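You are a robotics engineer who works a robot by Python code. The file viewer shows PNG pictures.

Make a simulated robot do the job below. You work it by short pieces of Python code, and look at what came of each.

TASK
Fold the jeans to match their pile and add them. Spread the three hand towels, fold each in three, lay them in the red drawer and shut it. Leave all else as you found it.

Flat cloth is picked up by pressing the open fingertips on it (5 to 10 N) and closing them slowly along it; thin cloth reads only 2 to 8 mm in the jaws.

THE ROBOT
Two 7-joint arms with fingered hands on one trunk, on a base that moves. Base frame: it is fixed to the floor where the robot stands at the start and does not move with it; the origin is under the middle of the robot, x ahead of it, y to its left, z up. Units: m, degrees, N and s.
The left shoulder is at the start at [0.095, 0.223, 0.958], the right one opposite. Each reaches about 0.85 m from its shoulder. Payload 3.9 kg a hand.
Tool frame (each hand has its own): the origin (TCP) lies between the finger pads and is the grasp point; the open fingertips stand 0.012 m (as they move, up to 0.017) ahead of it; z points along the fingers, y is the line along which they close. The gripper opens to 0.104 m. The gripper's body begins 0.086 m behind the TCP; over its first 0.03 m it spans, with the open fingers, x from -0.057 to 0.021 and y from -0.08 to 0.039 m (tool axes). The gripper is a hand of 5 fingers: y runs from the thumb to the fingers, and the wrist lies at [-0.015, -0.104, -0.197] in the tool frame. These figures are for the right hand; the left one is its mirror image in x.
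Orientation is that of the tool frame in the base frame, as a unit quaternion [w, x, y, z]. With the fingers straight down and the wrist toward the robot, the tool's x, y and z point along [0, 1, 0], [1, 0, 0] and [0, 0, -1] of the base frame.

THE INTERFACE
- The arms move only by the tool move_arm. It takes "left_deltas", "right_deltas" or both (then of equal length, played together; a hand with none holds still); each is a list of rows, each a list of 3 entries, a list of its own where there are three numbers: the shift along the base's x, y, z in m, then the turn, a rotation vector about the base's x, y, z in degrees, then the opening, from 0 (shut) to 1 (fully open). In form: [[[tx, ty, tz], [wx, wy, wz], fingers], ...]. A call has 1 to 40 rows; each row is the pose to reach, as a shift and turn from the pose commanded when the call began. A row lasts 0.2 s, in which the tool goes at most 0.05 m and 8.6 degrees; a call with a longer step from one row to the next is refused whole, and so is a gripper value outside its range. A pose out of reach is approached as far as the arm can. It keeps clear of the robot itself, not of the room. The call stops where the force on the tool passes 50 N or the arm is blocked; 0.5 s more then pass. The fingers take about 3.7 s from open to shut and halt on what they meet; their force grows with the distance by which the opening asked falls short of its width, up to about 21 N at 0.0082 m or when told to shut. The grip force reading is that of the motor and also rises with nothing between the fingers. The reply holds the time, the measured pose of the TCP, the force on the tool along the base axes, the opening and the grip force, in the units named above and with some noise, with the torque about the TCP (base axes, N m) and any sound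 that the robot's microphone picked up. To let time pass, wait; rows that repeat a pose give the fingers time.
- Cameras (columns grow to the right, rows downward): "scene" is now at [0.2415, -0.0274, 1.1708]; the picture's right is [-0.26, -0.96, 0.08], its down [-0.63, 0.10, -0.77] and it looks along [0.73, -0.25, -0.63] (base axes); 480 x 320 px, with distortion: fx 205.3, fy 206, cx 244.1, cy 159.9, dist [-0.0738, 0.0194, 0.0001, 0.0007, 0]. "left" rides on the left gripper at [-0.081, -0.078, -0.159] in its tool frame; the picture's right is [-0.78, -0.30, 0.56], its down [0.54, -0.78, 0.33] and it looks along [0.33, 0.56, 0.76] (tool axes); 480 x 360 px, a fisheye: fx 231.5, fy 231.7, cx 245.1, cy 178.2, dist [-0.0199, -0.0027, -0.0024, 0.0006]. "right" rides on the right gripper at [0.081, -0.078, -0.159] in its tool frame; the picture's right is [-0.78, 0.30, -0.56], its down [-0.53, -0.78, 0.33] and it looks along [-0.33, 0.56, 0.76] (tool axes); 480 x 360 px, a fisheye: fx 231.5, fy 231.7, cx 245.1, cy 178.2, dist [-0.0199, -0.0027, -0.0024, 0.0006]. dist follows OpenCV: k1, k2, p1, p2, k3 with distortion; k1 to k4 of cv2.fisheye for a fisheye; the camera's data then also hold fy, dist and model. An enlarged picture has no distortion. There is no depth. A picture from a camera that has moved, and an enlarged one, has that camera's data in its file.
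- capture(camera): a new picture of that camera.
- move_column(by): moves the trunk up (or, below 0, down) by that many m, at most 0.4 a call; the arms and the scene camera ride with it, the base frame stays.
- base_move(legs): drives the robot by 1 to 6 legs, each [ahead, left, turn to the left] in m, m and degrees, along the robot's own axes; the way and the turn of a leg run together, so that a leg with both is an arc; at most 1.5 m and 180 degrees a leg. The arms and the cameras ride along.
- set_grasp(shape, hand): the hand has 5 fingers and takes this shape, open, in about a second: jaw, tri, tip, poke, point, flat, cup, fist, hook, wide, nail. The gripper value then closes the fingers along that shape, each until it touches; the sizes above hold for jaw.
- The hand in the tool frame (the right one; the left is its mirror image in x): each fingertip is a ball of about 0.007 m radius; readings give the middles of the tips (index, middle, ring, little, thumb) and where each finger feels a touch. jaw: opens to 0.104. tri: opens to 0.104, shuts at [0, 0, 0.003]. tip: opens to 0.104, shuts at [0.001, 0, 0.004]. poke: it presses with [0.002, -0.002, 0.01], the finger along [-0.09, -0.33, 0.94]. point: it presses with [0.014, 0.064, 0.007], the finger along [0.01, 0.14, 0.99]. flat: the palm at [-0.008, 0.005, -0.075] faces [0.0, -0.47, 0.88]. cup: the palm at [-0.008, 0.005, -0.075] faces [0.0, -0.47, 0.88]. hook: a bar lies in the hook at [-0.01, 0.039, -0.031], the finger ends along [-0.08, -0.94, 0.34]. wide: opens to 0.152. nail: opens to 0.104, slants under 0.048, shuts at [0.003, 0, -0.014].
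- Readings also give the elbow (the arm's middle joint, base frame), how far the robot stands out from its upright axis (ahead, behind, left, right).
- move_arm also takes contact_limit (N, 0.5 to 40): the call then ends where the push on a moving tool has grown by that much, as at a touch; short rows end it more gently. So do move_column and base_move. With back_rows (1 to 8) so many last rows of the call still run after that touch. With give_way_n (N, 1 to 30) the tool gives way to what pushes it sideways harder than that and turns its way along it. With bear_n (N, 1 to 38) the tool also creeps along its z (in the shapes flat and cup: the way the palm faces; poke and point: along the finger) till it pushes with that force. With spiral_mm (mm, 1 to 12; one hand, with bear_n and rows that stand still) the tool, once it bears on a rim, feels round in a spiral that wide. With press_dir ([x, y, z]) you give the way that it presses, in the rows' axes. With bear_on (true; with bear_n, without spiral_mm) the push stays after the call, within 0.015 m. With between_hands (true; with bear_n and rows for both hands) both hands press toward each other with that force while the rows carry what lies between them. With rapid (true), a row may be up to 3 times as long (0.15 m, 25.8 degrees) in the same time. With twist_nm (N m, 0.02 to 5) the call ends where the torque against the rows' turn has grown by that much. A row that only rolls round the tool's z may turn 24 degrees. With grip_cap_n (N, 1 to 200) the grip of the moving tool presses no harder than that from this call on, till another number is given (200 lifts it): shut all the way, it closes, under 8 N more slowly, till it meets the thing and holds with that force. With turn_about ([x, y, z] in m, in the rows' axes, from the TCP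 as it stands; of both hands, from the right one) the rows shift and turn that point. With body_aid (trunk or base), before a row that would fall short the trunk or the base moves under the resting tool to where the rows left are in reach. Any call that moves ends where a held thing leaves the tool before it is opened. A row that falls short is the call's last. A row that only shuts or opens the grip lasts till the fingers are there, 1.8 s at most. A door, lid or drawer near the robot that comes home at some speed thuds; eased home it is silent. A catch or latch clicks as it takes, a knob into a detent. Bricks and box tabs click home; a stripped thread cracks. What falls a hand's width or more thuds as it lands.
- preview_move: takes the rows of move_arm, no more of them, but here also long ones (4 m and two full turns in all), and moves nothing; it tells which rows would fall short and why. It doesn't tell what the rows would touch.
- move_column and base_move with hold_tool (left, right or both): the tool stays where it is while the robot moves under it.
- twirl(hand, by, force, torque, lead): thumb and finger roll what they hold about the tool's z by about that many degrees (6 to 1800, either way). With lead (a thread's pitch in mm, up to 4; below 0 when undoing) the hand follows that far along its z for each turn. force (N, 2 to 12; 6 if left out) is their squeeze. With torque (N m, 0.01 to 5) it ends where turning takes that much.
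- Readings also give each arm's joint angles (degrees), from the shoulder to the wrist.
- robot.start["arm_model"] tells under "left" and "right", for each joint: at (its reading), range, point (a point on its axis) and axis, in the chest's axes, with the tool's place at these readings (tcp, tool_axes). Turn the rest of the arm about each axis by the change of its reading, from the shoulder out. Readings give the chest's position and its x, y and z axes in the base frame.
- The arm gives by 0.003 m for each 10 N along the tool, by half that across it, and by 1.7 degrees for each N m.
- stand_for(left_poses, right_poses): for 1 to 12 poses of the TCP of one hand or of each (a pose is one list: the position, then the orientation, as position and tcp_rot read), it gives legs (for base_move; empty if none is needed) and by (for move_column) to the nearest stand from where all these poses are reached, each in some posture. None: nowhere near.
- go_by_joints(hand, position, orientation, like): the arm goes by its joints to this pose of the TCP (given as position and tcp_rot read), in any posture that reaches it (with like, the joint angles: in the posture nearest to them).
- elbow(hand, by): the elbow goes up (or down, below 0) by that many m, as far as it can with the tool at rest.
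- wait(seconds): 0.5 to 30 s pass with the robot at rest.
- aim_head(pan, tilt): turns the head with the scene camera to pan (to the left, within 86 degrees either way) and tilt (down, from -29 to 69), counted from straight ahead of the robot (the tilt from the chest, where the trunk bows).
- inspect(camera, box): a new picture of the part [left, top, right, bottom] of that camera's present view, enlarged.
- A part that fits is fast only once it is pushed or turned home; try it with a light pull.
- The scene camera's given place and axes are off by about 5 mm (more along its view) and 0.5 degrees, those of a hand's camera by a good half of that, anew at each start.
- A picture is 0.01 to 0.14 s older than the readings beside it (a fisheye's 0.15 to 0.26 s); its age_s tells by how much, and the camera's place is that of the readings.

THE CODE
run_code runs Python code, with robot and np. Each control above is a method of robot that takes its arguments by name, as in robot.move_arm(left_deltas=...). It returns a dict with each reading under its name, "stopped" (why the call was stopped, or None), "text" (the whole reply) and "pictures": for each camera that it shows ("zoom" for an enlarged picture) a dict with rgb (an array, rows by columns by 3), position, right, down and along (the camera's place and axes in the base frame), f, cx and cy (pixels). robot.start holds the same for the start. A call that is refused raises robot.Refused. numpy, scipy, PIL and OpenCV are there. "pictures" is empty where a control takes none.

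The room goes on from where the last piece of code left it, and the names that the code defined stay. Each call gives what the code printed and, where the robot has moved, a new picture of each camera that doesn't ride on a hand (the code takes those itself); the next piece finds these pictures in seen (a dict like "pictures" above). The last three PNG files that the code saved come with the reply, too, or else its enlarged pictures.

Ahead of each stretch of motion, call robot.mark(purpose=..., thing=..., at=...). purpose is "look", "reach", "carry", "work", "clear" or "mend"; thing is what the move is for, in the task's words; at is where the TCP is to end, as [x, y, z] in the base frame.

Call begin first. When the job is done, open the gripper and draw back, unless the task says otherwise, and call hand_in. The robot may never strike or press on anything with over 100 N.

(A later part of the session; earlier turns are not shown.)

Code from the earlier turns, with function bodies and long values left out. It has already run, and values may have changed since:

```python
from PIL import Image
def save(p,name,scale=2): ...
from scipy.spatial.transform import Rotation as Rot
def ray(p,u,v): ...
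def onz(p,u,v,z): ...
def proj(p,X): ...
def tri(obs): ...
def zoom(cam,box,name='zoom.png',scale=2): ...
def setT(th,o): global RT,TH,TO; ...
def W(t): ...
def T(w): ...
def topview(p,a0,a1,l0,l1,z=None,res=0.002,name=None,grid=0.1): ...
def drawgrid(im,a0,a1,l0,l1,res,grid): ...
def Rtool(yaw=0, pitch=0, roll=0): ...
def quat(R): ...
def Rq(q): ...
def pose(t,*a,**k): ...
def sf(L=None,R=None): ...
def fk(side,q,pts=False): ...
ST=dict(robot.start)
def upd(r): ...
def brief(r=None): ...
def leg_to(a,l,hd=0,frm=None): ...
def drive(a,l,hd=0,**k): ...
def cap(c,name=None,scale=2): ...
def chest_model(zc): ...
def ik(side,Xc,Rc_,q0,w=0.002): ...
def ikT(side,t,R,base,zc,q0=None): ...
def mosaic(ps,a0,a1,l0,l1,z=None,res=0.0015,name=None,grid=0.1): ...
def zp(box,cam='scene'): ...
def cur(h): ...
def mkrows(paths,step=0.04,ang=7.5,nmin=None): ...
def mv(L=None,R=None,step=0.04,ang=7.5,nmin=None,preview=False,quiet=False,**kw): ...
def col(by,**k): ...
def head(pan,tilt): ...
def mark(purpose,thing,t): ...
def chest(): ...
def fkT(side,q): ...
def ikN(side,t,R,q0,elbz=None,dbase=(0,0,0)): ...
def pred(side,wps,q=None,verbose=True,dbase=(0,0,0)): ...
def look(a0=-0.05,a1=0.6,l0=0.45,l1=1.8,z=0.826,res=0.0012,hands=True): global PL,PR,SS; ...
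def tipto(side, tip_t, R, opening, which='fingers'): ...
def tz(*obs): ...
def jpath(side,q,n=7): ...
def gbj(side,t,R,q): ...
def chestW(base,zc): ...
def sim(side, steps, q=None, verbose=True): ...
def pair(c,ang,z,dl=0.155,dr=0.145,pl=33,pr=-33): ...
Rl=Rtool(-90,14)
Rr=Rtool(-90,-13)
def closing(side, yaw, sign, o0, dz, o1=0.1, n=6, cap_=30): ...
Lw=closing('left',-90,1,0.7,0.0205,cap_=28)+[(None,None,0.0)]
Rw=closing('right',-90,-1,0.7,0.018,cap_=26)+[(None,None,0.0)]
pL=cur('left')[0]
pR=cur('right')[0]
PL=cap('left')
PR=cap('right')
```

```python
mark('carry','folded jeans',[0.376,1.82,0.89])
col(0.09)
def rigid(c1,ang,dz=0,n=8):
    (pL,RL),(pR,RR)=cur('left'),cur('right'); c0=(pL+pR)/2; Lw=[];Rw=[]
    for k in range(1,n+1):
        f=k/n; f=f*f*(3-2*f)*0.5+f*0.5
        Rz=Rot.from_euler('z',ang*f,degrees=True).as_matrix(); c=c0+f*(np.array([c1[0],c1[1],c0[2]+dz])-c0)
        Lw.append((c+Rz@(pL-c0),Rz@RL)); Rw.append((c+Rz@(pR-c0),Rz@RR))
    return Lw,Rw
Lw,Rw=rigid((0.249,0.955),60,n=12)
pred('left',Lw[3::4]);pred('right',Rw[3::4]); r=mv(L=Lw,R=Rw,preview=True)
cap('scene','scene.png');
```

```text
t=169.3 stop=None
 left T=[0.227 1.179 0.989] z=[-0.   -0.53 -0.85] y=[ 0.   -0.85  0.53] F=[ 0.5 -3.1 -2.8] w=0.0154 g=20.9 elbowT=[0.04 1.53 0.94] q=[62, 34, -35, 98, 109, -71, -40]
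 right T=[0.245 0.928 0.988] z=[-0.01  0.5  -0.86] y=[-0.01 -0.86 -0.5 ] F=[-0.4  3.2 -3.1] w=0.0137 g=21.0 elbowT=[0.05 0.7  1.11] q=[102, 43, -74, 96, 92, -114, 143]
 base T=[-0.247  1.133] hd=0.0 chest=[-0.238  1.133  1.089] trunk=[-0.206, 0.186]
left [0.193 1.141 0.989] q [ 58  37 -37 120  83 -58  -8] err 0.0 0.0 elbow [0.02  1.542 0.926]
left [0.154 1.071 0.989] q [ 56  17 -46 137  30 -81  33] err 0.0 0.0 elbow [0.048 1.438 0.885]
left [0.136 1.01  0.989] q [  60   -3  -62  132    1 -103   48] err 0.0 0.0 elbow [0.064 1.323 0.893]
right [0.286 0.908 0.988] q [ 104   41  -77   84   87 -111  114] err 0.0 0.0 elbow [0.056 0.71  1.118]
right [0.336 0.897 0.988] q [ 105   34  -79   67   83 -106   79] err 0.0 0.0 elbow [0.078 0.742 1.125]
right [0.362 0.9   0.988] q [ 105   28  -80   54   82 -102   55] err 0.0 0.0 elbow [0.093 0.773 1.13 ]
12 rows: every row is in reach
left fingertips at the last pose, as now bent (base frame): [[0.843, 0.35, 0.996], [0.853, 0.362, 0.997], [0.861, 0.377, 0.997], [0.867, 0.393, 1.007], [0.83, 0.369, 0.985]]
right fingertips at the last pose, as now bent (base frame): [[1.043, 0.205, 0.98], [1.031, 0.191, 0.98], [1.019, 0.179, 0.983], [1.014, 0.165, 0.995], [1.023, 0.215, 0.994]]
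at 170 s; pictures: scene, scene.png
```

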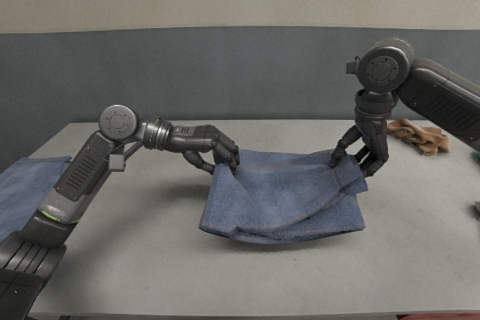

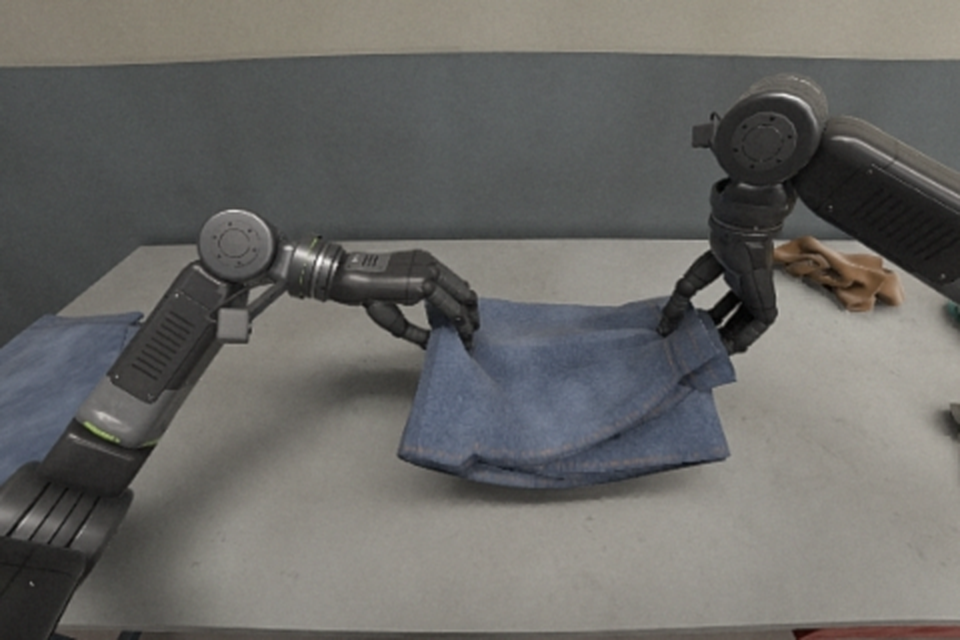

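```python
r=upd(robot.elbow(hand='left',by=0.13)); brief(r)
Lw,Rw=rigid((0.255,0.965),60,n=12)
pred('left',Lw[3::4]); r=mv(L=Lw,R=Rw,preview=True)
if 'every row' in r['text']:
    mv(L=Lw,R=Rw)
    cap('scene','scene.png')
```

```text
t=171.9 stop=None
 left T=[0.225 1.179 0.99 ] z=[-0.   -0.53 -0.85] y=[-0.   -0.85  0.53] F=[ 0.2 -2.5 -2.8] w=0.0154 g=20.8 elbowT=[0.03 1.59 1.07] q=[91, 48, -79, 98, 141, -48, -59]
 right T=[0.243 0.928 0.989] z=[-0.    0.5  -0.86] y=[-0.01 -0.86 -0.5 ] F=[-0.7  3.2 -3.1] w=0.0137 g=21.0 elbowT=[0.05 0.7  1.11] q=[102, 43, -74, 96, 92, -114, 143]
 base T=[-0.247  1.133] hd=0.0 chest=[-0.24   1.133  1.09 ] trunk=[-0.206, 0.186]
left [0.193 1.144 0.99 ] q [ 114   51 -107  119  121  -14  -25] err 0.0 0.0 elbow [0.012 1.6   1.143]
left [0.158 1.078 0.99 ] q [ 154   10 -145  135  162   41  -18] err 0.0016 3.1 elbow [-0.01   1.404  1.348]
left [0.142 1.02  0.99 ] q [ 168  -13 -145  128  162   35   17] err 0.0103 18.0 elbow [-0.083  1.27   1.379]
12 rows: every row is in reach
left fingertips at the last pose, as now bent (base frame): [[0.852, 0.358, 0.996], [0.863, 0.371, 0.997], [0.87, 0.386, 0.997], [0.876, 0.402, 1.007], [0.839, 0.378, 0.985]]
right fingertips at the last pose, as now bent (base frame): [[1.053, 0.214, 0.98], [1.041, 0.2, 0.98], [1.029, 0.188, 0.983], [1.023, 0.174, 0.995], [1.033, 0.224, 0.994]]
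t=175.6 stop=None
 left T=[0.142 1.02  0.99 ] z=[ 0.45 -0.27 -0.85] y=[ 0.73 -0.43  0.53] F=[ 2.1 -1.4 -2.5] w=0.0146 g=20.5 elbowT=[0.12 1.4  1.06] q=[92, 10, -82, 132, 21, -94, 83]
 right T=[0.368 0.909 0.99 ] z=[-0.44  0.25 -0.86] y=[ 0.75 -0.43 -0.5 ] F=[-3.1  3.  -2.7] w=0.0133 g=21.1 elbowT=[0.09 0.78 1.14] q=[108, 26, -86, 52, 86, -99, 55]
 base T=[-0.247  1.133] hd=0.0 chest=[-0.239  1.132  1.089] trunk=[-0.206, 0.186]
 left joints allow a turn about the tool's z of: [260.0, -70.0] | right joints allow a turn about the tool's z of: [40.0, -80.0]
at 176 s; pictures: scene, scene.png
```

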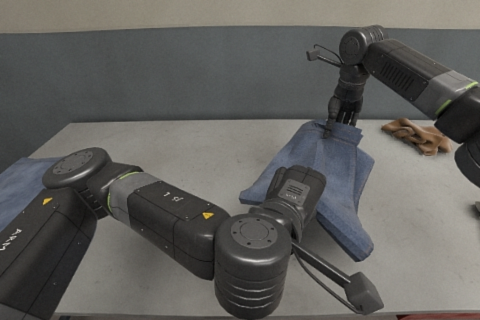

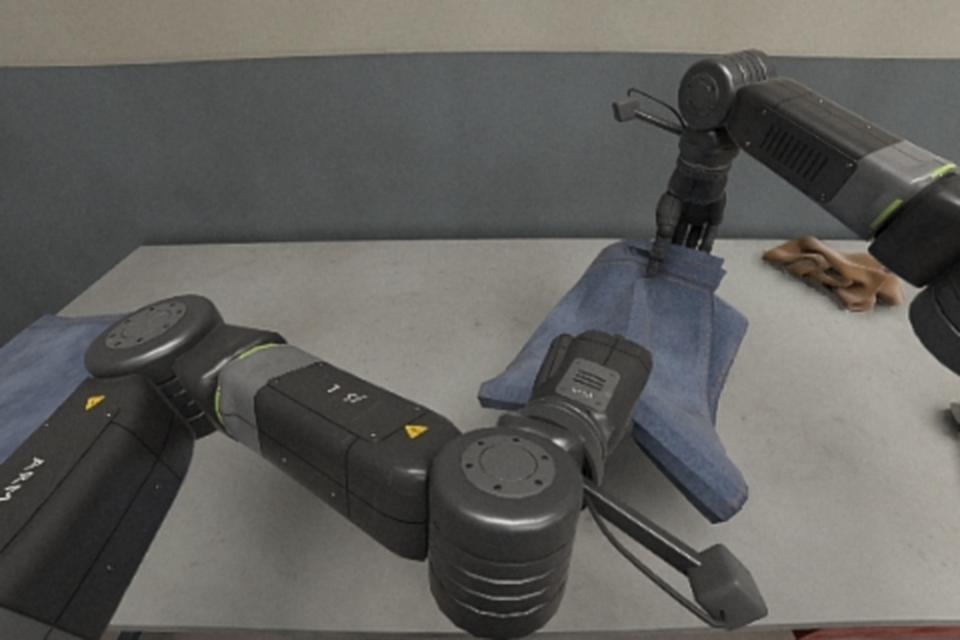

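```python
drive(-0.269,1.705,30)
head(-18,42)
look(-0.05,0.6,1.5,2.1,res=0.0008,z=0.865)
```

```text
t=179.9 stop=None
 left T=[0.126 1.805 0.99 ] z=[ 0.53 -0.01 -0.85] y=[ 0.85 -0.01  0.53] F=[ 2.2 -0.  -2.5] w=0.0144 g=20.9 elbowT=[-0.08  2.12  1.06] q=[92, 10, -82, 132, 21, -95, 83]
 right T=[0.377 1.82  0.989] z=[-0.5   0.01 -0.86] y=[ 0.86 -0.01 -0.5 ] F=[-4.   1.4 -2.5] w=0.0129 g=21.2 elbowT=[0.2  1.57 1.14] q=[108, 26, -86, 52, 86, -99, 55]
 base T=[-0.27   1.712] hd=29.4 chest=[-0.261  1.715  1.089] trunk=[-0.205, 0.186]
at 181 s; pictures: scene, scene.png, top.png, hands.png
```

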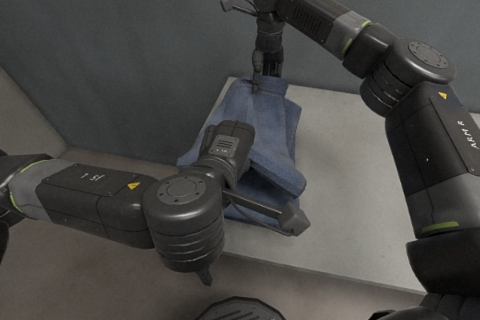

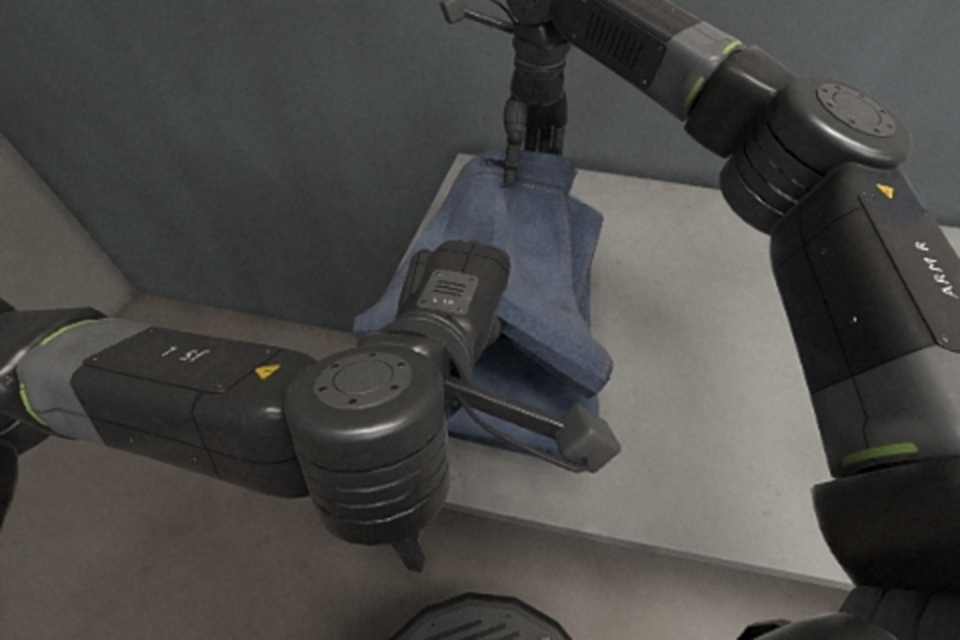

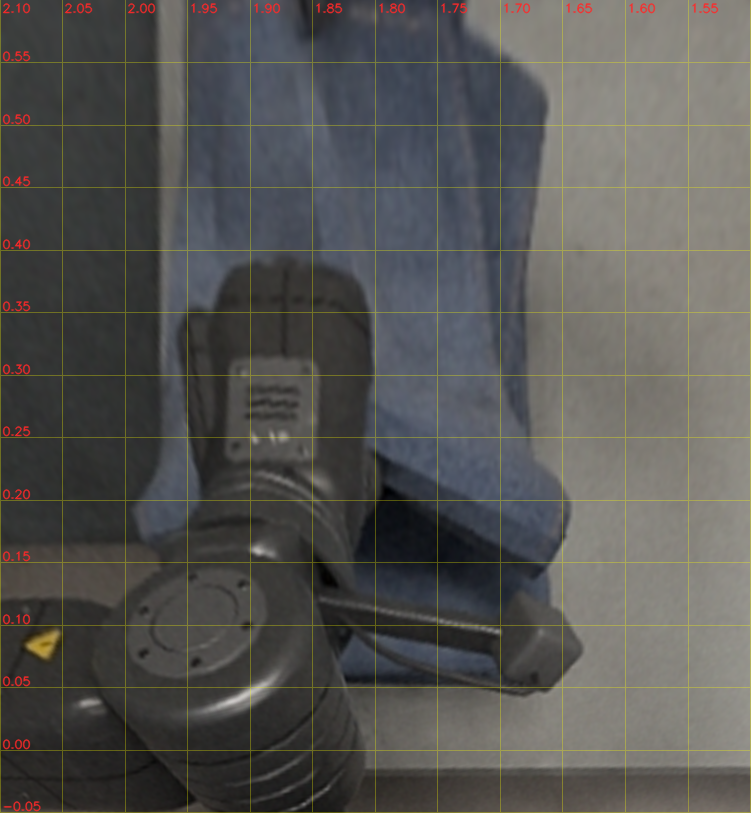

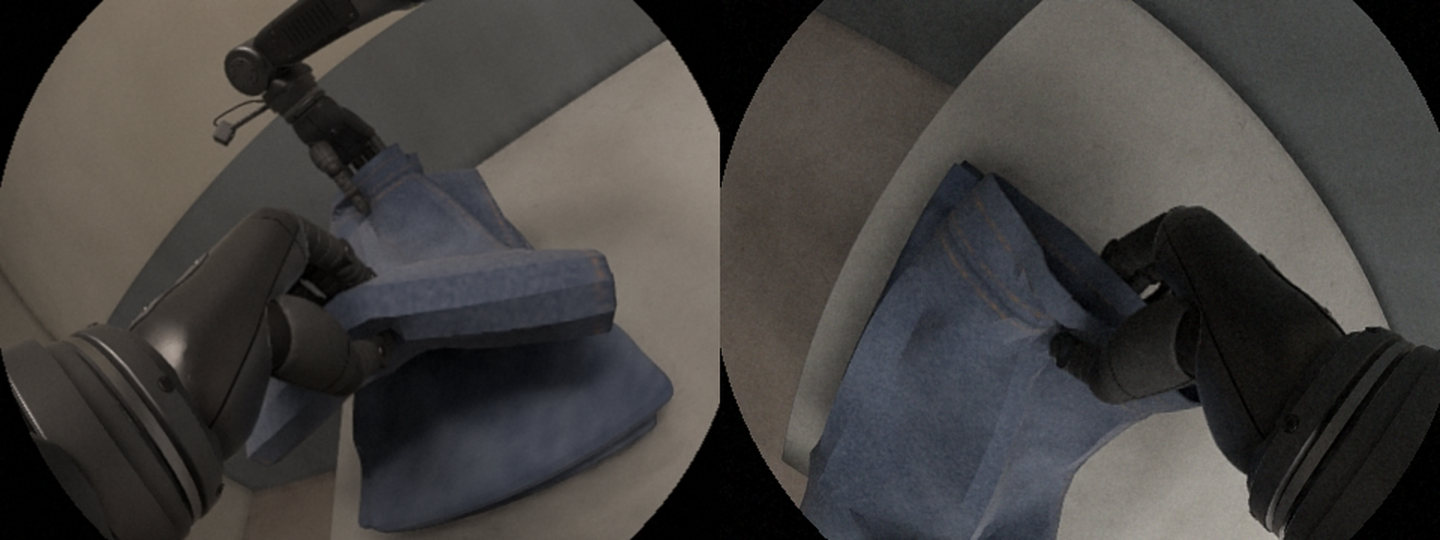

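```python
a=mosaic([PL],0.0,0.5,1.6,2.0,z=0.86,res=0.0007,grid=0.05); b=mosaic([PR],0.0,0.5,1.6,2.0,z=0.865,res=0.0007,grid=0.05)
Image.fromarray(np.hstack([a,b])).save('t1.png')
B=zoom('left',[230,140,470,360],'z2.png')
```

```text
at 181 s; pictures: t1.png, z2.png
```

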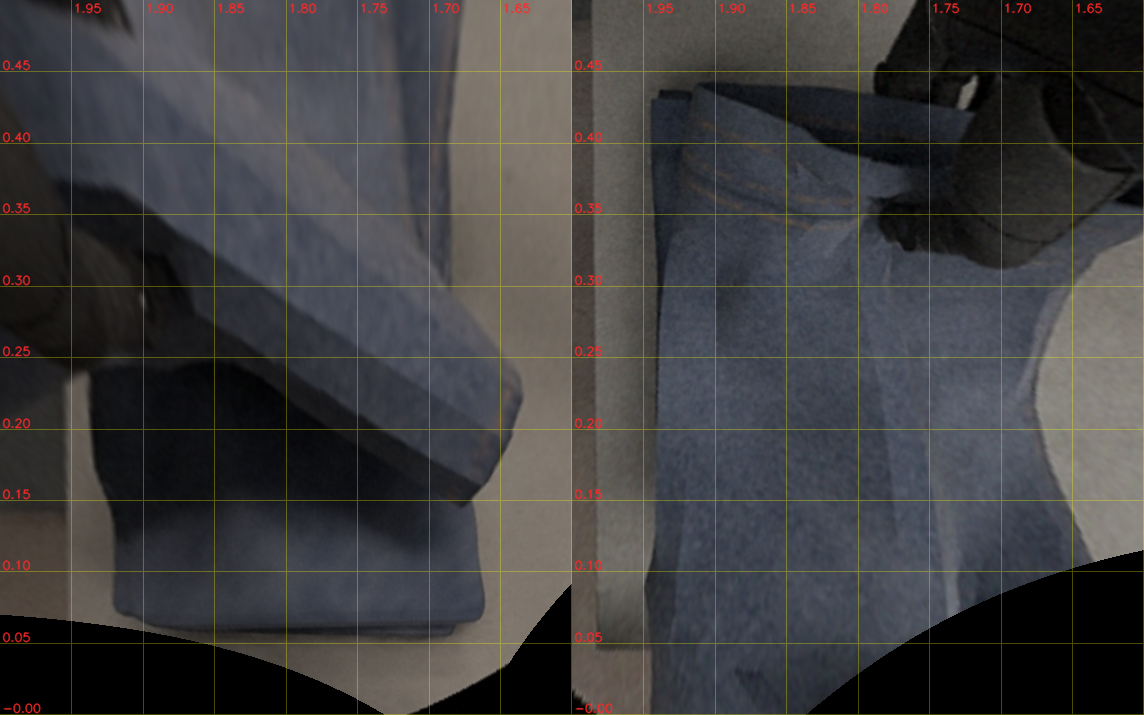

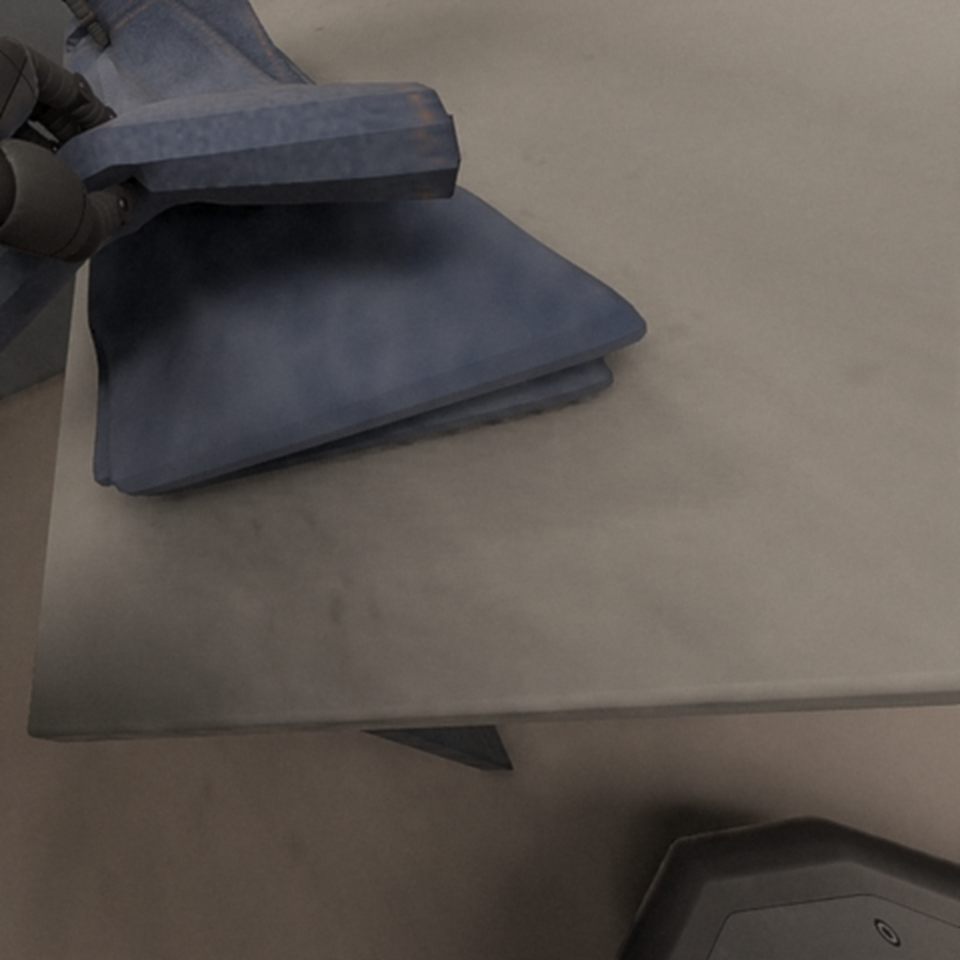

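```python
mark('carry','folded jeans',[0.372,1.823,0.895])
Lw=[([0.123,1.798,0.945],Rtool(1.5,32)),([0.119,1.798,0.896],Rtool(1.5,30))]
Rw=[([0.368,1.822,0.945],Rtool(1.5,-30)),([0.371,1.823,0.896],Rtool(1.5,-28))]
pred('left',Lw);pred('right',Rw)
mv(L=Lw,R=Rw,step=[0.016,0.01])
look(-0.05,0.6,1.5,2.1,res=0.0008,z=0.885)
```

```text
left [0.123 1.798 0.945] q [ 88   8 -90 132  13 -97  87] err 0.0 0.0 elbow [-0.07   2.11   1.031]
left [0.119 1.798 0.896] q [ 84   9 -96 130   8 -95  89] err 0.0 0.0 elbow [-0.077  2.111  1.005]
right [0.368 1.822 0.945] q [104  29 -87  58  86 -95  57] err 0.0 0.0 elbow [0.206 1.561 1.121]
right [0.371 1.823 0.896] q [100  30 -88  62  83 -89  59] err 0.0 0.0 elbow [0.208 1.554 1.099]
t=183.5 stop=None
 left T=[0.117 1.798 0.901] z=[ 0.51  0.01 -0.86] y=[0.86 0.02 0.51] F=[-0.4  1.2  8.3] w=0.0146 g=20.9 elbowT=[-0.08  2.11  1.01] q=[84, 8, -95, 131, 7, -95, 89]
 right T=[0.372 1.823 0.901] z=[-0.47 -0.01 -0.88] y=[ 0.88  0.02 -0.47] F=[-0.5  1.2  7.5] w=0.0131 g=20.8 elbowT=[0.21 1.56 1.1 ] q=[99, 30, -86, 61, 82, -90, 59]
 base T=[-0.27   1.712] hd=29.4 chest=[-0.263  1.715  1.088] trunk=[-0.205, 0.186]
 left joints allow a turn about the tool's z of: [120.0, -20.0] | right joints allow a turn about the tool's z of: [50.0, -90.0]
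at 184 s; pictures: scene, scene.png, top.png, hands.png
```

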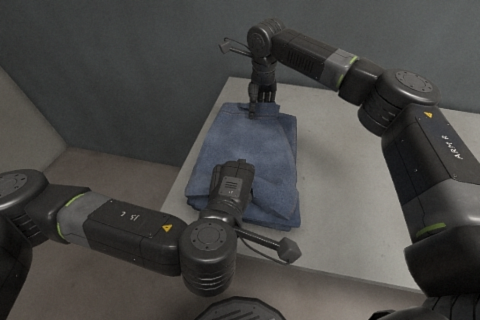

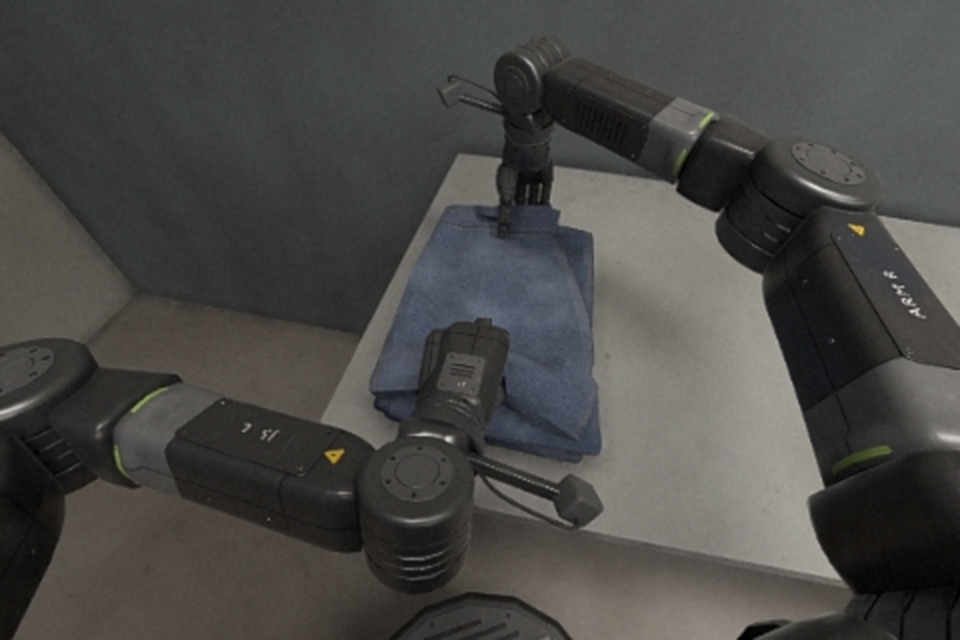

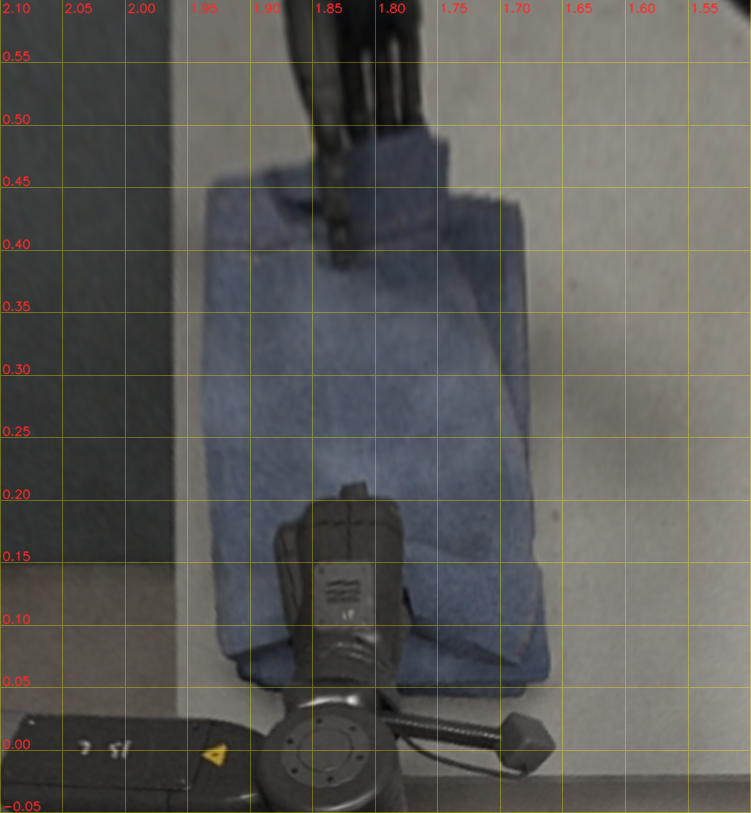

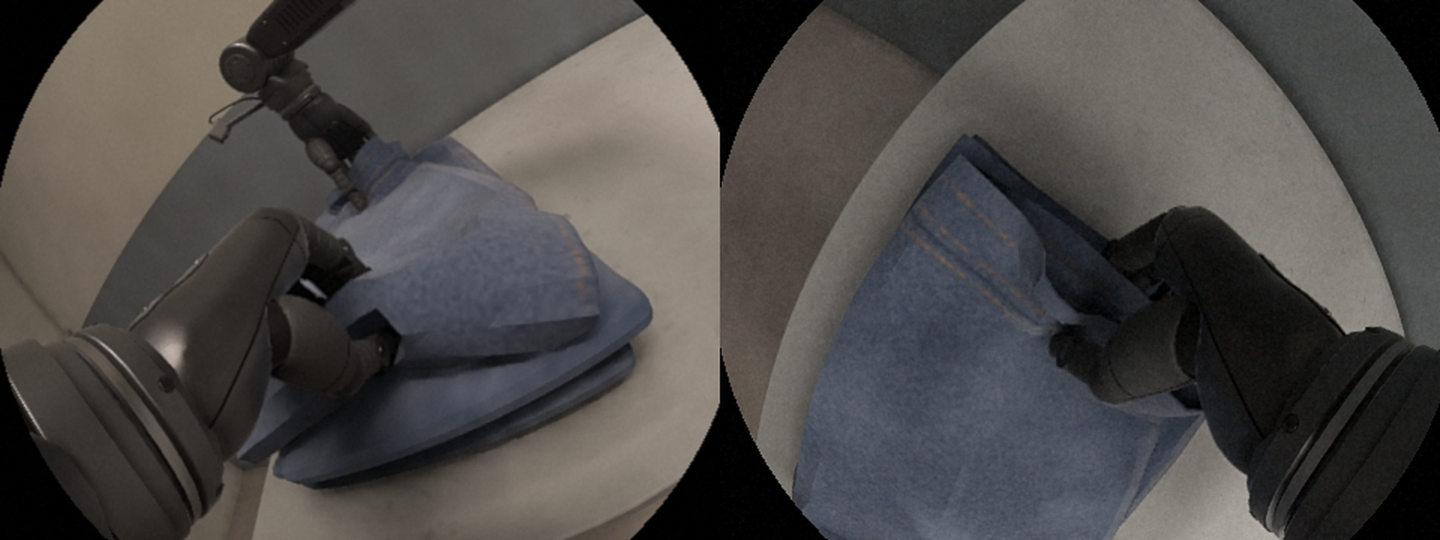

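```python
mark('clear','folded jeans',[0.42,1.82,0.97])
pL=cur('left')[0]; pR=cur('right')[0]
Lw=[(pL+[-0.002,0,0.003],None,0.15),(pL+[-0.012,0,0.006],Rtool(1.5,20),0.45),(pL+[-0.03,0,0.01],Rtool(1.5,15),0.7),(pL+[-0.04,0,0.07],Rtool(1.5,12),0.7)]
Rw=[(pR+[0.002,0,0.003],None,0.15),(pR+[0.012,0,0.006],Rtool(1.5,-20),0.45),(pR+[0.035,0,0.012],Rtool(1.5,-14),0.7),(pR+[0.04,0,0.07],Rtool(1.5,-10),0.7)]
r=mv(L=Lw,R=Rw,nmin=[3,6,5,3],preview=True)
mv(L=Lw,R=Rw,nmin=[3,6,5,3])
look(-0.05,0.6,1.5,2.1,res=0.0008,z=0.885)
```

```text
17 rows: every row is in reach
left fingertips at the last pose, as now bent (base frame): [[0.966, 1.137, 0.965], [0.969, 1.153, 0.966], [0.968, 1.17, 0.969], [0.968, 1.186, 0.98], [0.943, 1.148, 0.964]]
right fingertips at the last pose, as now bent (base frame): [[1.296, 1.102, 0.961], [1.292, 1.085, 0.962], [1.284, 1.069, 0.965], [1.286, 1.054, 0.977], [1.271, 1.106, 0.967]]
t=188.3 stop=None
 left T=[0.077 1.798 0.966] z=[ 0.19  0.01 -0.98] y=[0.98 0.03 0.19] F=[-0.1 -0.3  0.1] w=0.0745 g=0.0 elbowT=[-0.07  2.11  1.1 ] q=[98, 7, -78, 130, 49, -99, 87]
 right T=[0.41  1.824 0.967] z=[-0.17 -0.   -0.98] y=[ 0.98  0.03 -0.17] F=[-0.6  0.5 -0.2] w=0.0709 g=0.1 elbowT=[0.2  1.54 1.14] q=[107, 32, -89, 69, 71, -86, 64]
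 base T=[-0.27   1.712] hd=29.4 chest=[-0.262  1.714  1.089] trunk=[-0.205, 0.186]
 left joints allow a turn about the tool's z of: [250.0, -90.0] | right joints allow a turn about the tool's z of: [60.0, -100.0]
at 188 s; pictures: scene, scene.png, top.png, hands.png
```

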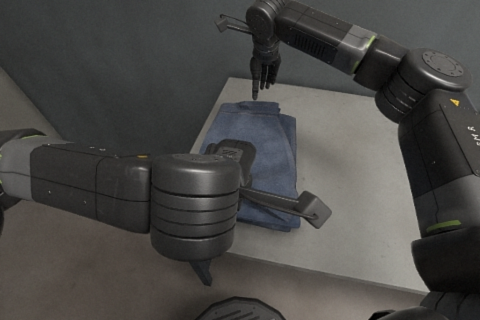

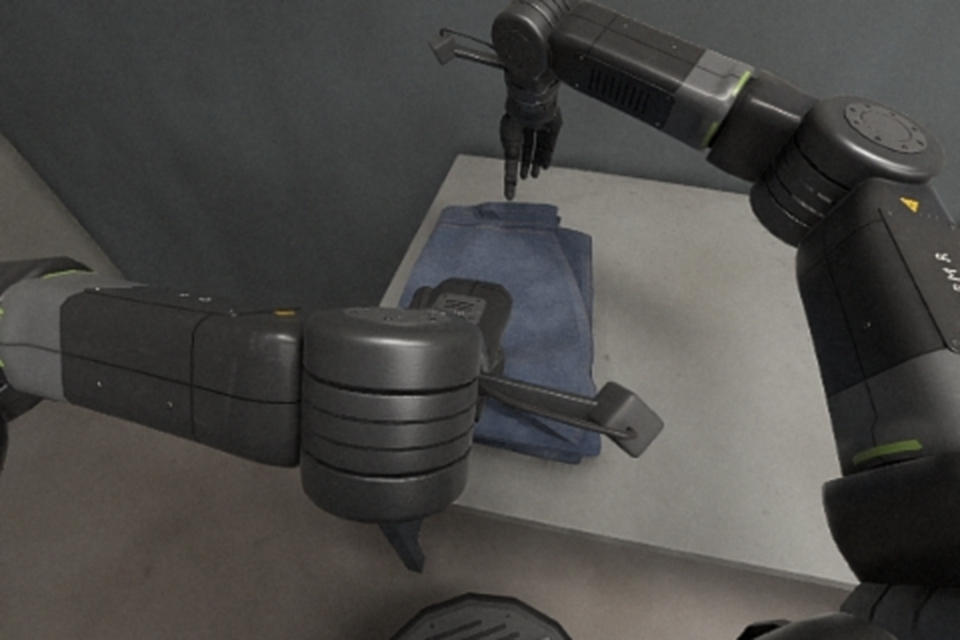

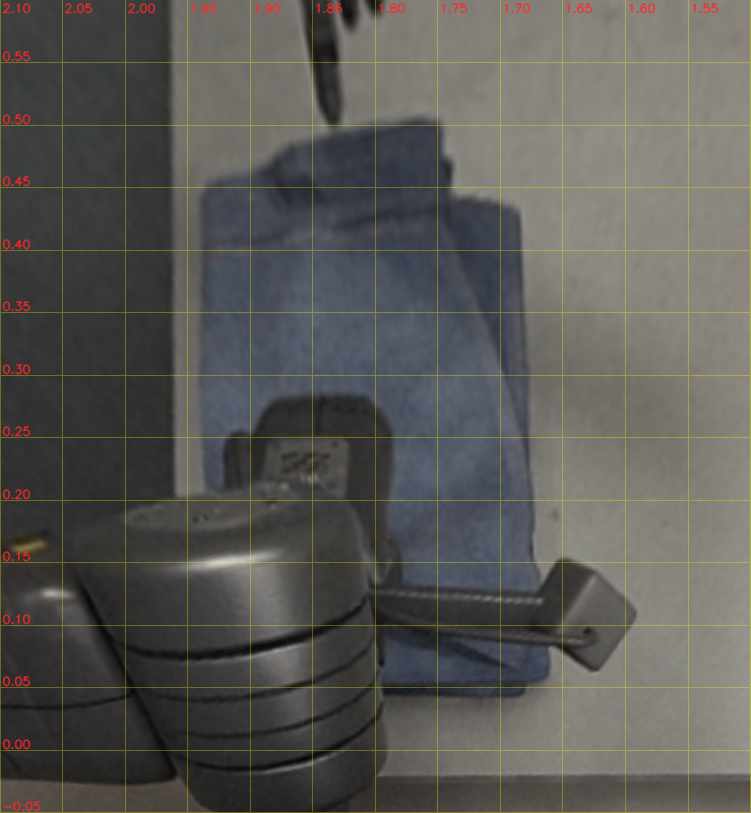

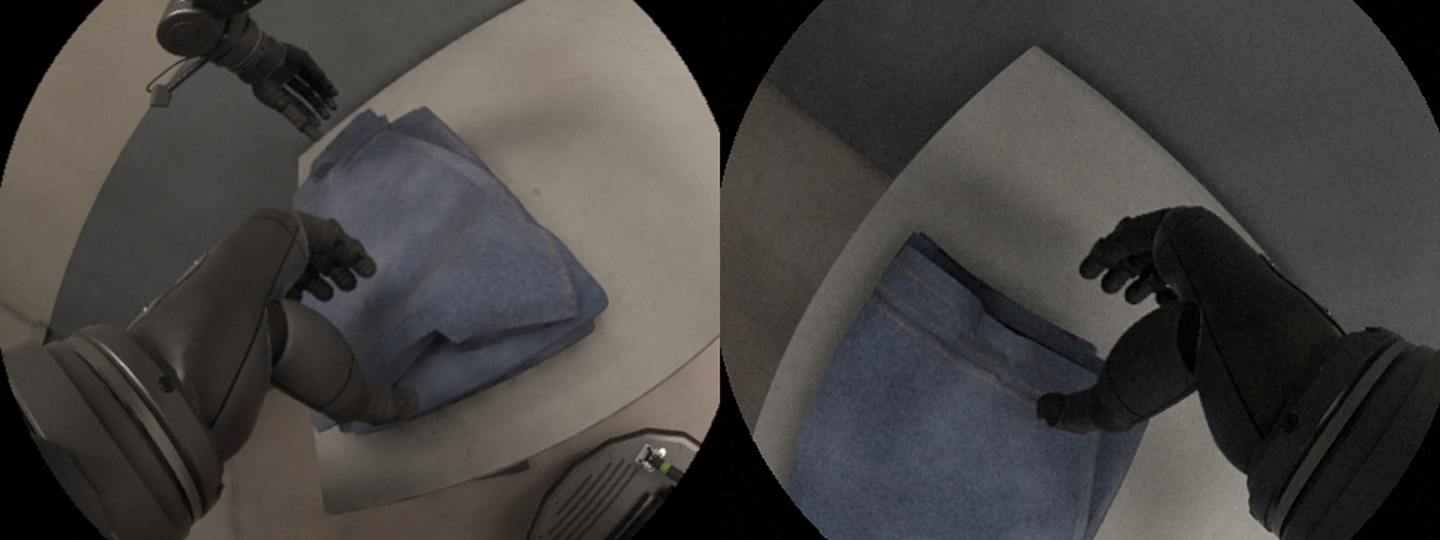

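```python
B=zoom('left',[195,65,425,295],'z2.png'); A=zoom('right',[60,130,300,360],'z1.png')
a=mosaic([PL],0.0,0.5,1.6,2.0,z=0.89,res=0.0007,grid=0.05); b=mosaic([PR],0.0,0.5,1.6,2.0,z=0.9,res=0.0007,grid=0.05)
Image.fromarray(np.hstack([a,b])).save('t1.png')
```

```text
at 188 s; pictures: z2.png, z1.png, t1.png
```

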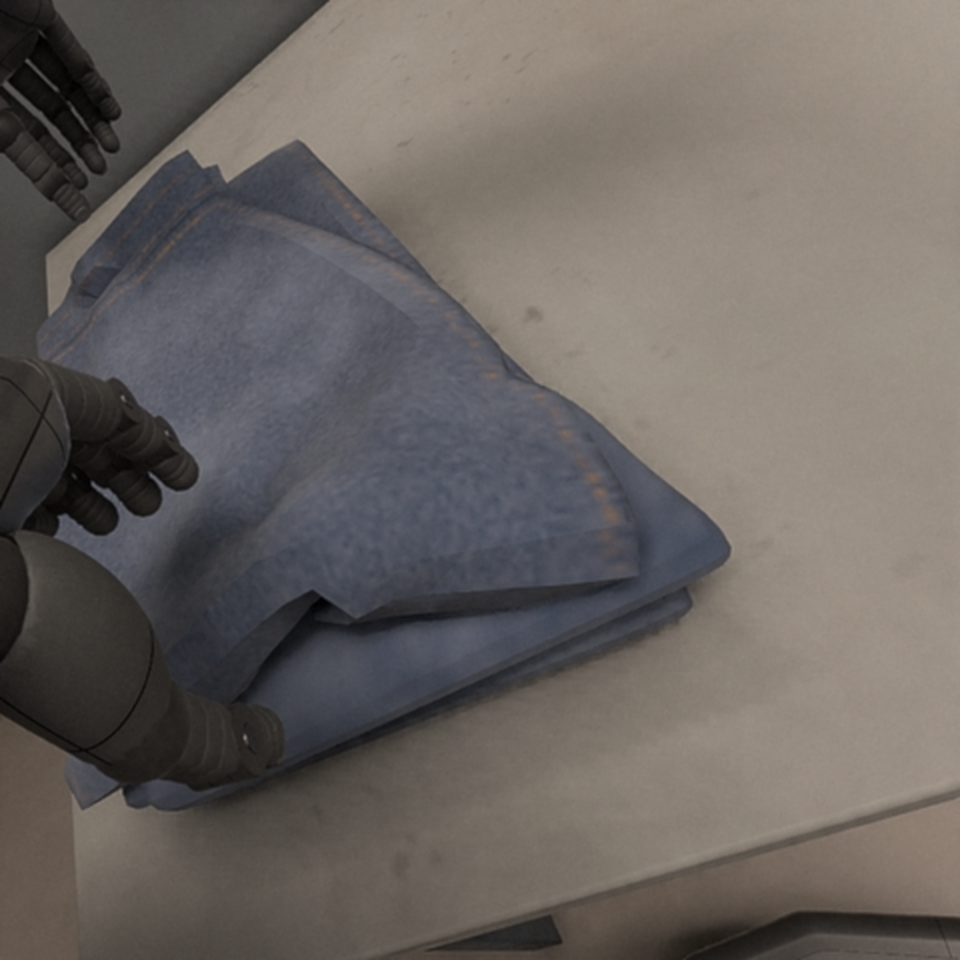

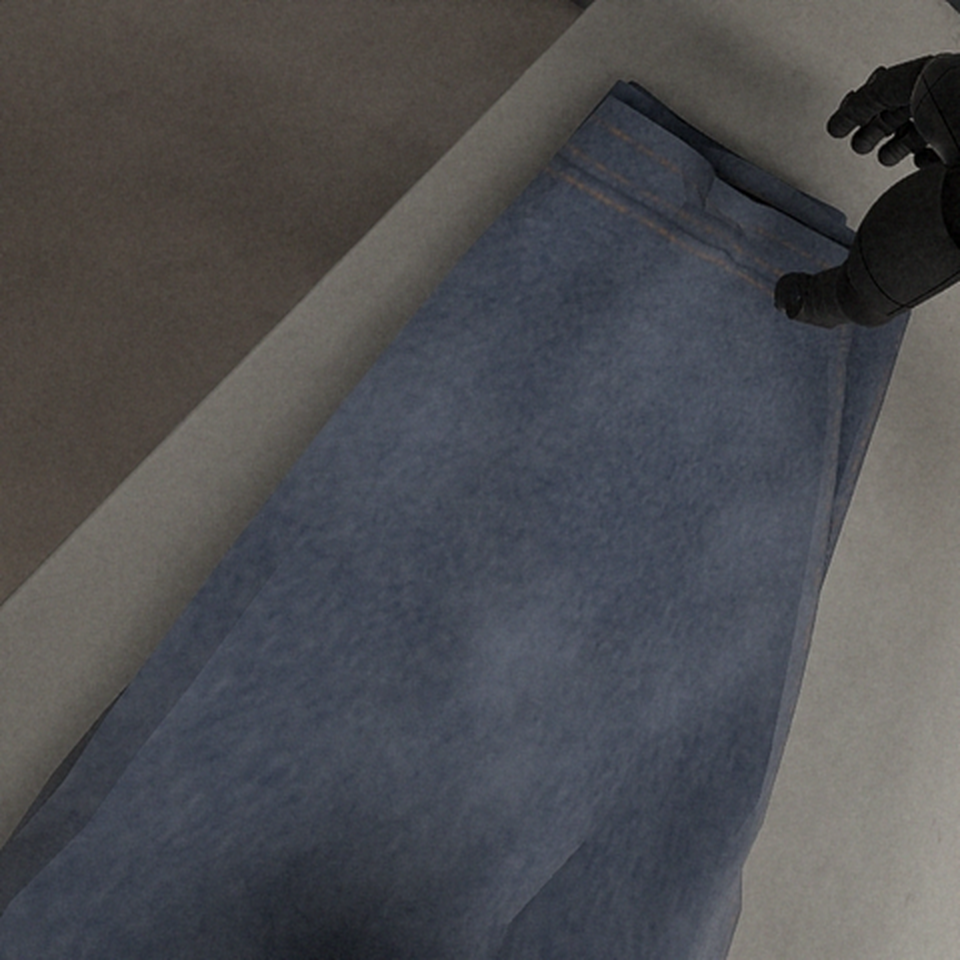

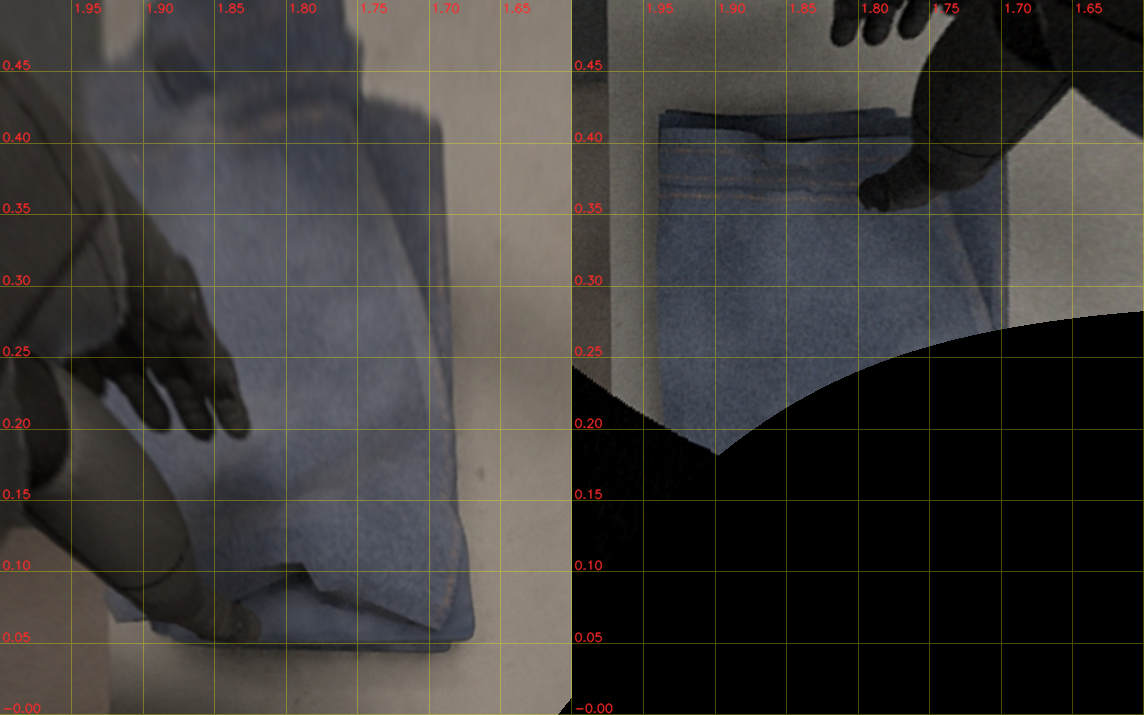

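```python
Rk=Rtool(0,18)
Lw=[(tipto('left',[0.15,1.795,0.94],Rk,0.7,'thumb'),Rk),(tipto('left',[0.152,1.795,0.908],Rk,0.7,'thumb'),Rk)]
Rw=[([0.38,1.72,1.0],Rtool(10,-5),0.6),([0.34,1.6,1.02],Rtool(20,0),0.6)]
mark('work','folded jeans',tipto('left',[0.08,1.795,0.9],Rk,0.7,'thumb'))
mv(L=Lw,R=Rw,step=0.035)
p=cur('left')[0]
mv(L=[(None,),(p+[-0.075,0,-0.006],)],nmin=[3,8],bear_n=2.5,press_dir=[0,0,-1])
p=cur('left')[0]
mark('clear','folded jeans',[0.08,1.85,1.0])
mv(L=[(p+[-0.015,0,0.03],),([0.08,1.85,1.0],Rtool(10,10),0.6)],quiet=True)
PL=cap('left','left.png'); PR=cap('right','right.png')
a=mosaic([PL],0.0,0.5,1.6,2.0,z=0.89,res=0.0007,grid=0.05,name='t1.png')
```

```text
t=190.6 stop=None
 left T=[0.193 1.795 0.931] z=[ 0.31  0.   -0.95] y=[0.95 0.   0.31] F=[ 0.1 -0.4  0.5] w=0.0743 g=0.1 elbowT=[-0.06  2.1   1.06] q=[93, 5, -85, 111, 34, -82, 78]
 right T=[0.34  1.601 1.02 ] z=[ 0. -0. -1.] y=[0.94 0.34 0.  ] F=[ 0.2  0.1 -0.4] w=0.0612 g=0.0 elbowT=[0.11 1.3  1.11] q=[113, 78, -83, 111, 76, -82, 42]
 base T=[-0.27   1.712] hd=29.4 chest=[-0.262  1.713  1.088] trunk=[-0.205, 0.186]
 left joints allow a turn about the tool's z of: [200.0, -110.0] | right joints allow a turn about the tool's z of: [140.0, -150.0]
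t=193.4 stop=None
 left T=[0.118 1.795 0.923] z=[ 0.31  0.   -0.95] y=[0.95 0.   0.31] F=[1.8 0.  1.3] w=0.0758 g=0.0 elbowT=[-0.07  2.11  1.05] q=[91, 8, -86, 127, 31, -92, 84]
 right T=[0.34 1.6  1.02] z=[ 0. -0. -1.] y=[0.94 0.34 0.  ] F=[ 0.2  0.  -0.1] w=0.0612 g=0.2 elbowT=[0.11 1.3  1.11] q=[113, 78, -83, 111, 76, -82, 42]
 base T=[-0.27   1.712] hd=29.4 chest=[-0.262  1.713  1.088] trunk=[-0.205, 0.186]
 left joints allow a turn about the tool's z of: [250.0, -80.0]
at 195 s; pictures: scene, left.png, right.png, t1.png
```

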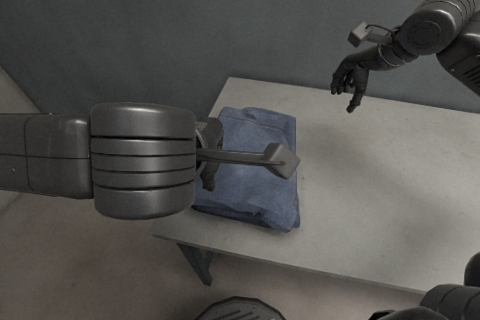

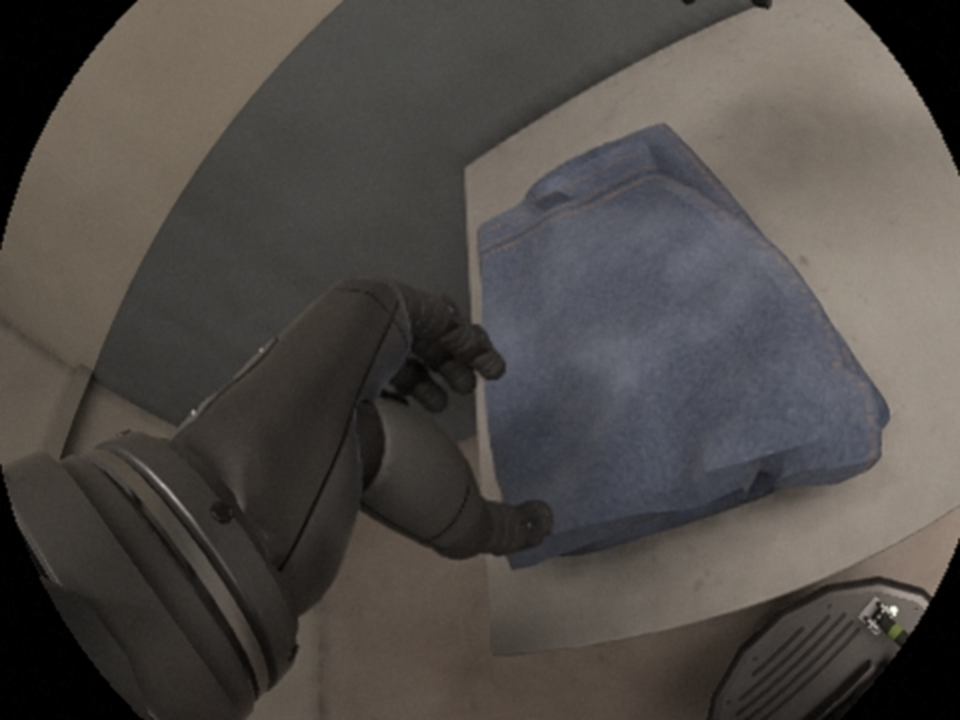

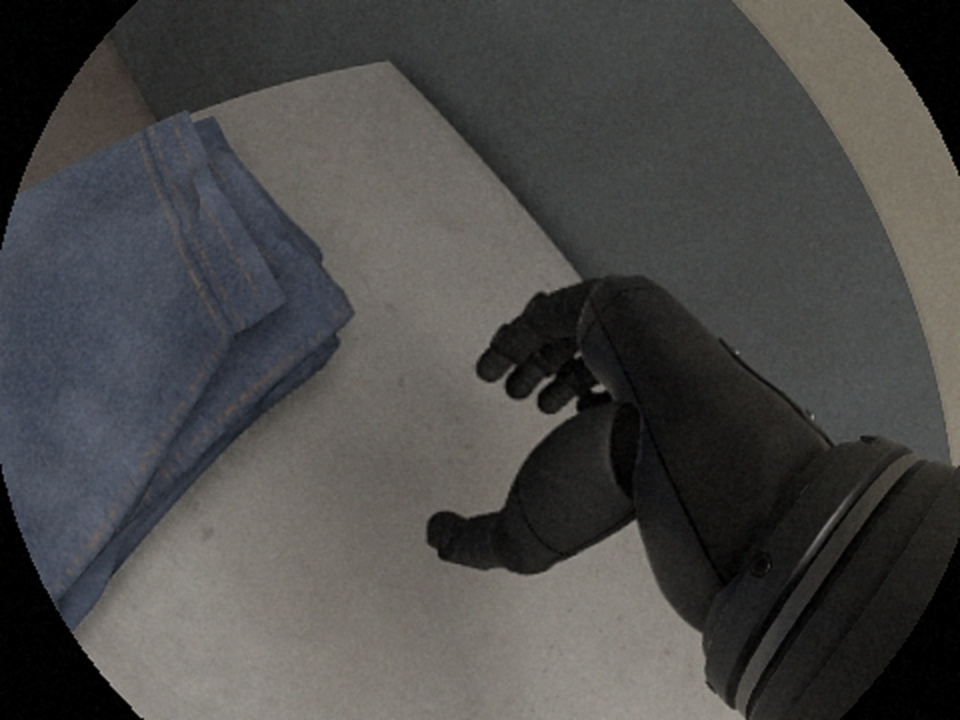

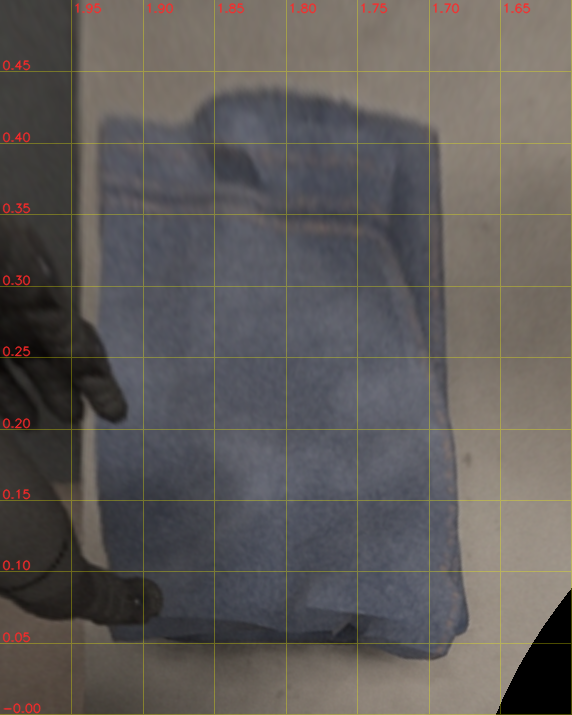

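```python
A=zoom('scene',[170,90,320,240],'z1.png'); B=zoom('left',[230,50,470,290],'z2.png'); C=zoom('right',[0,40,200,240],'z3.png')
```

```text
at 195 s; pictures: z1.png, z2.png, z3.png
```

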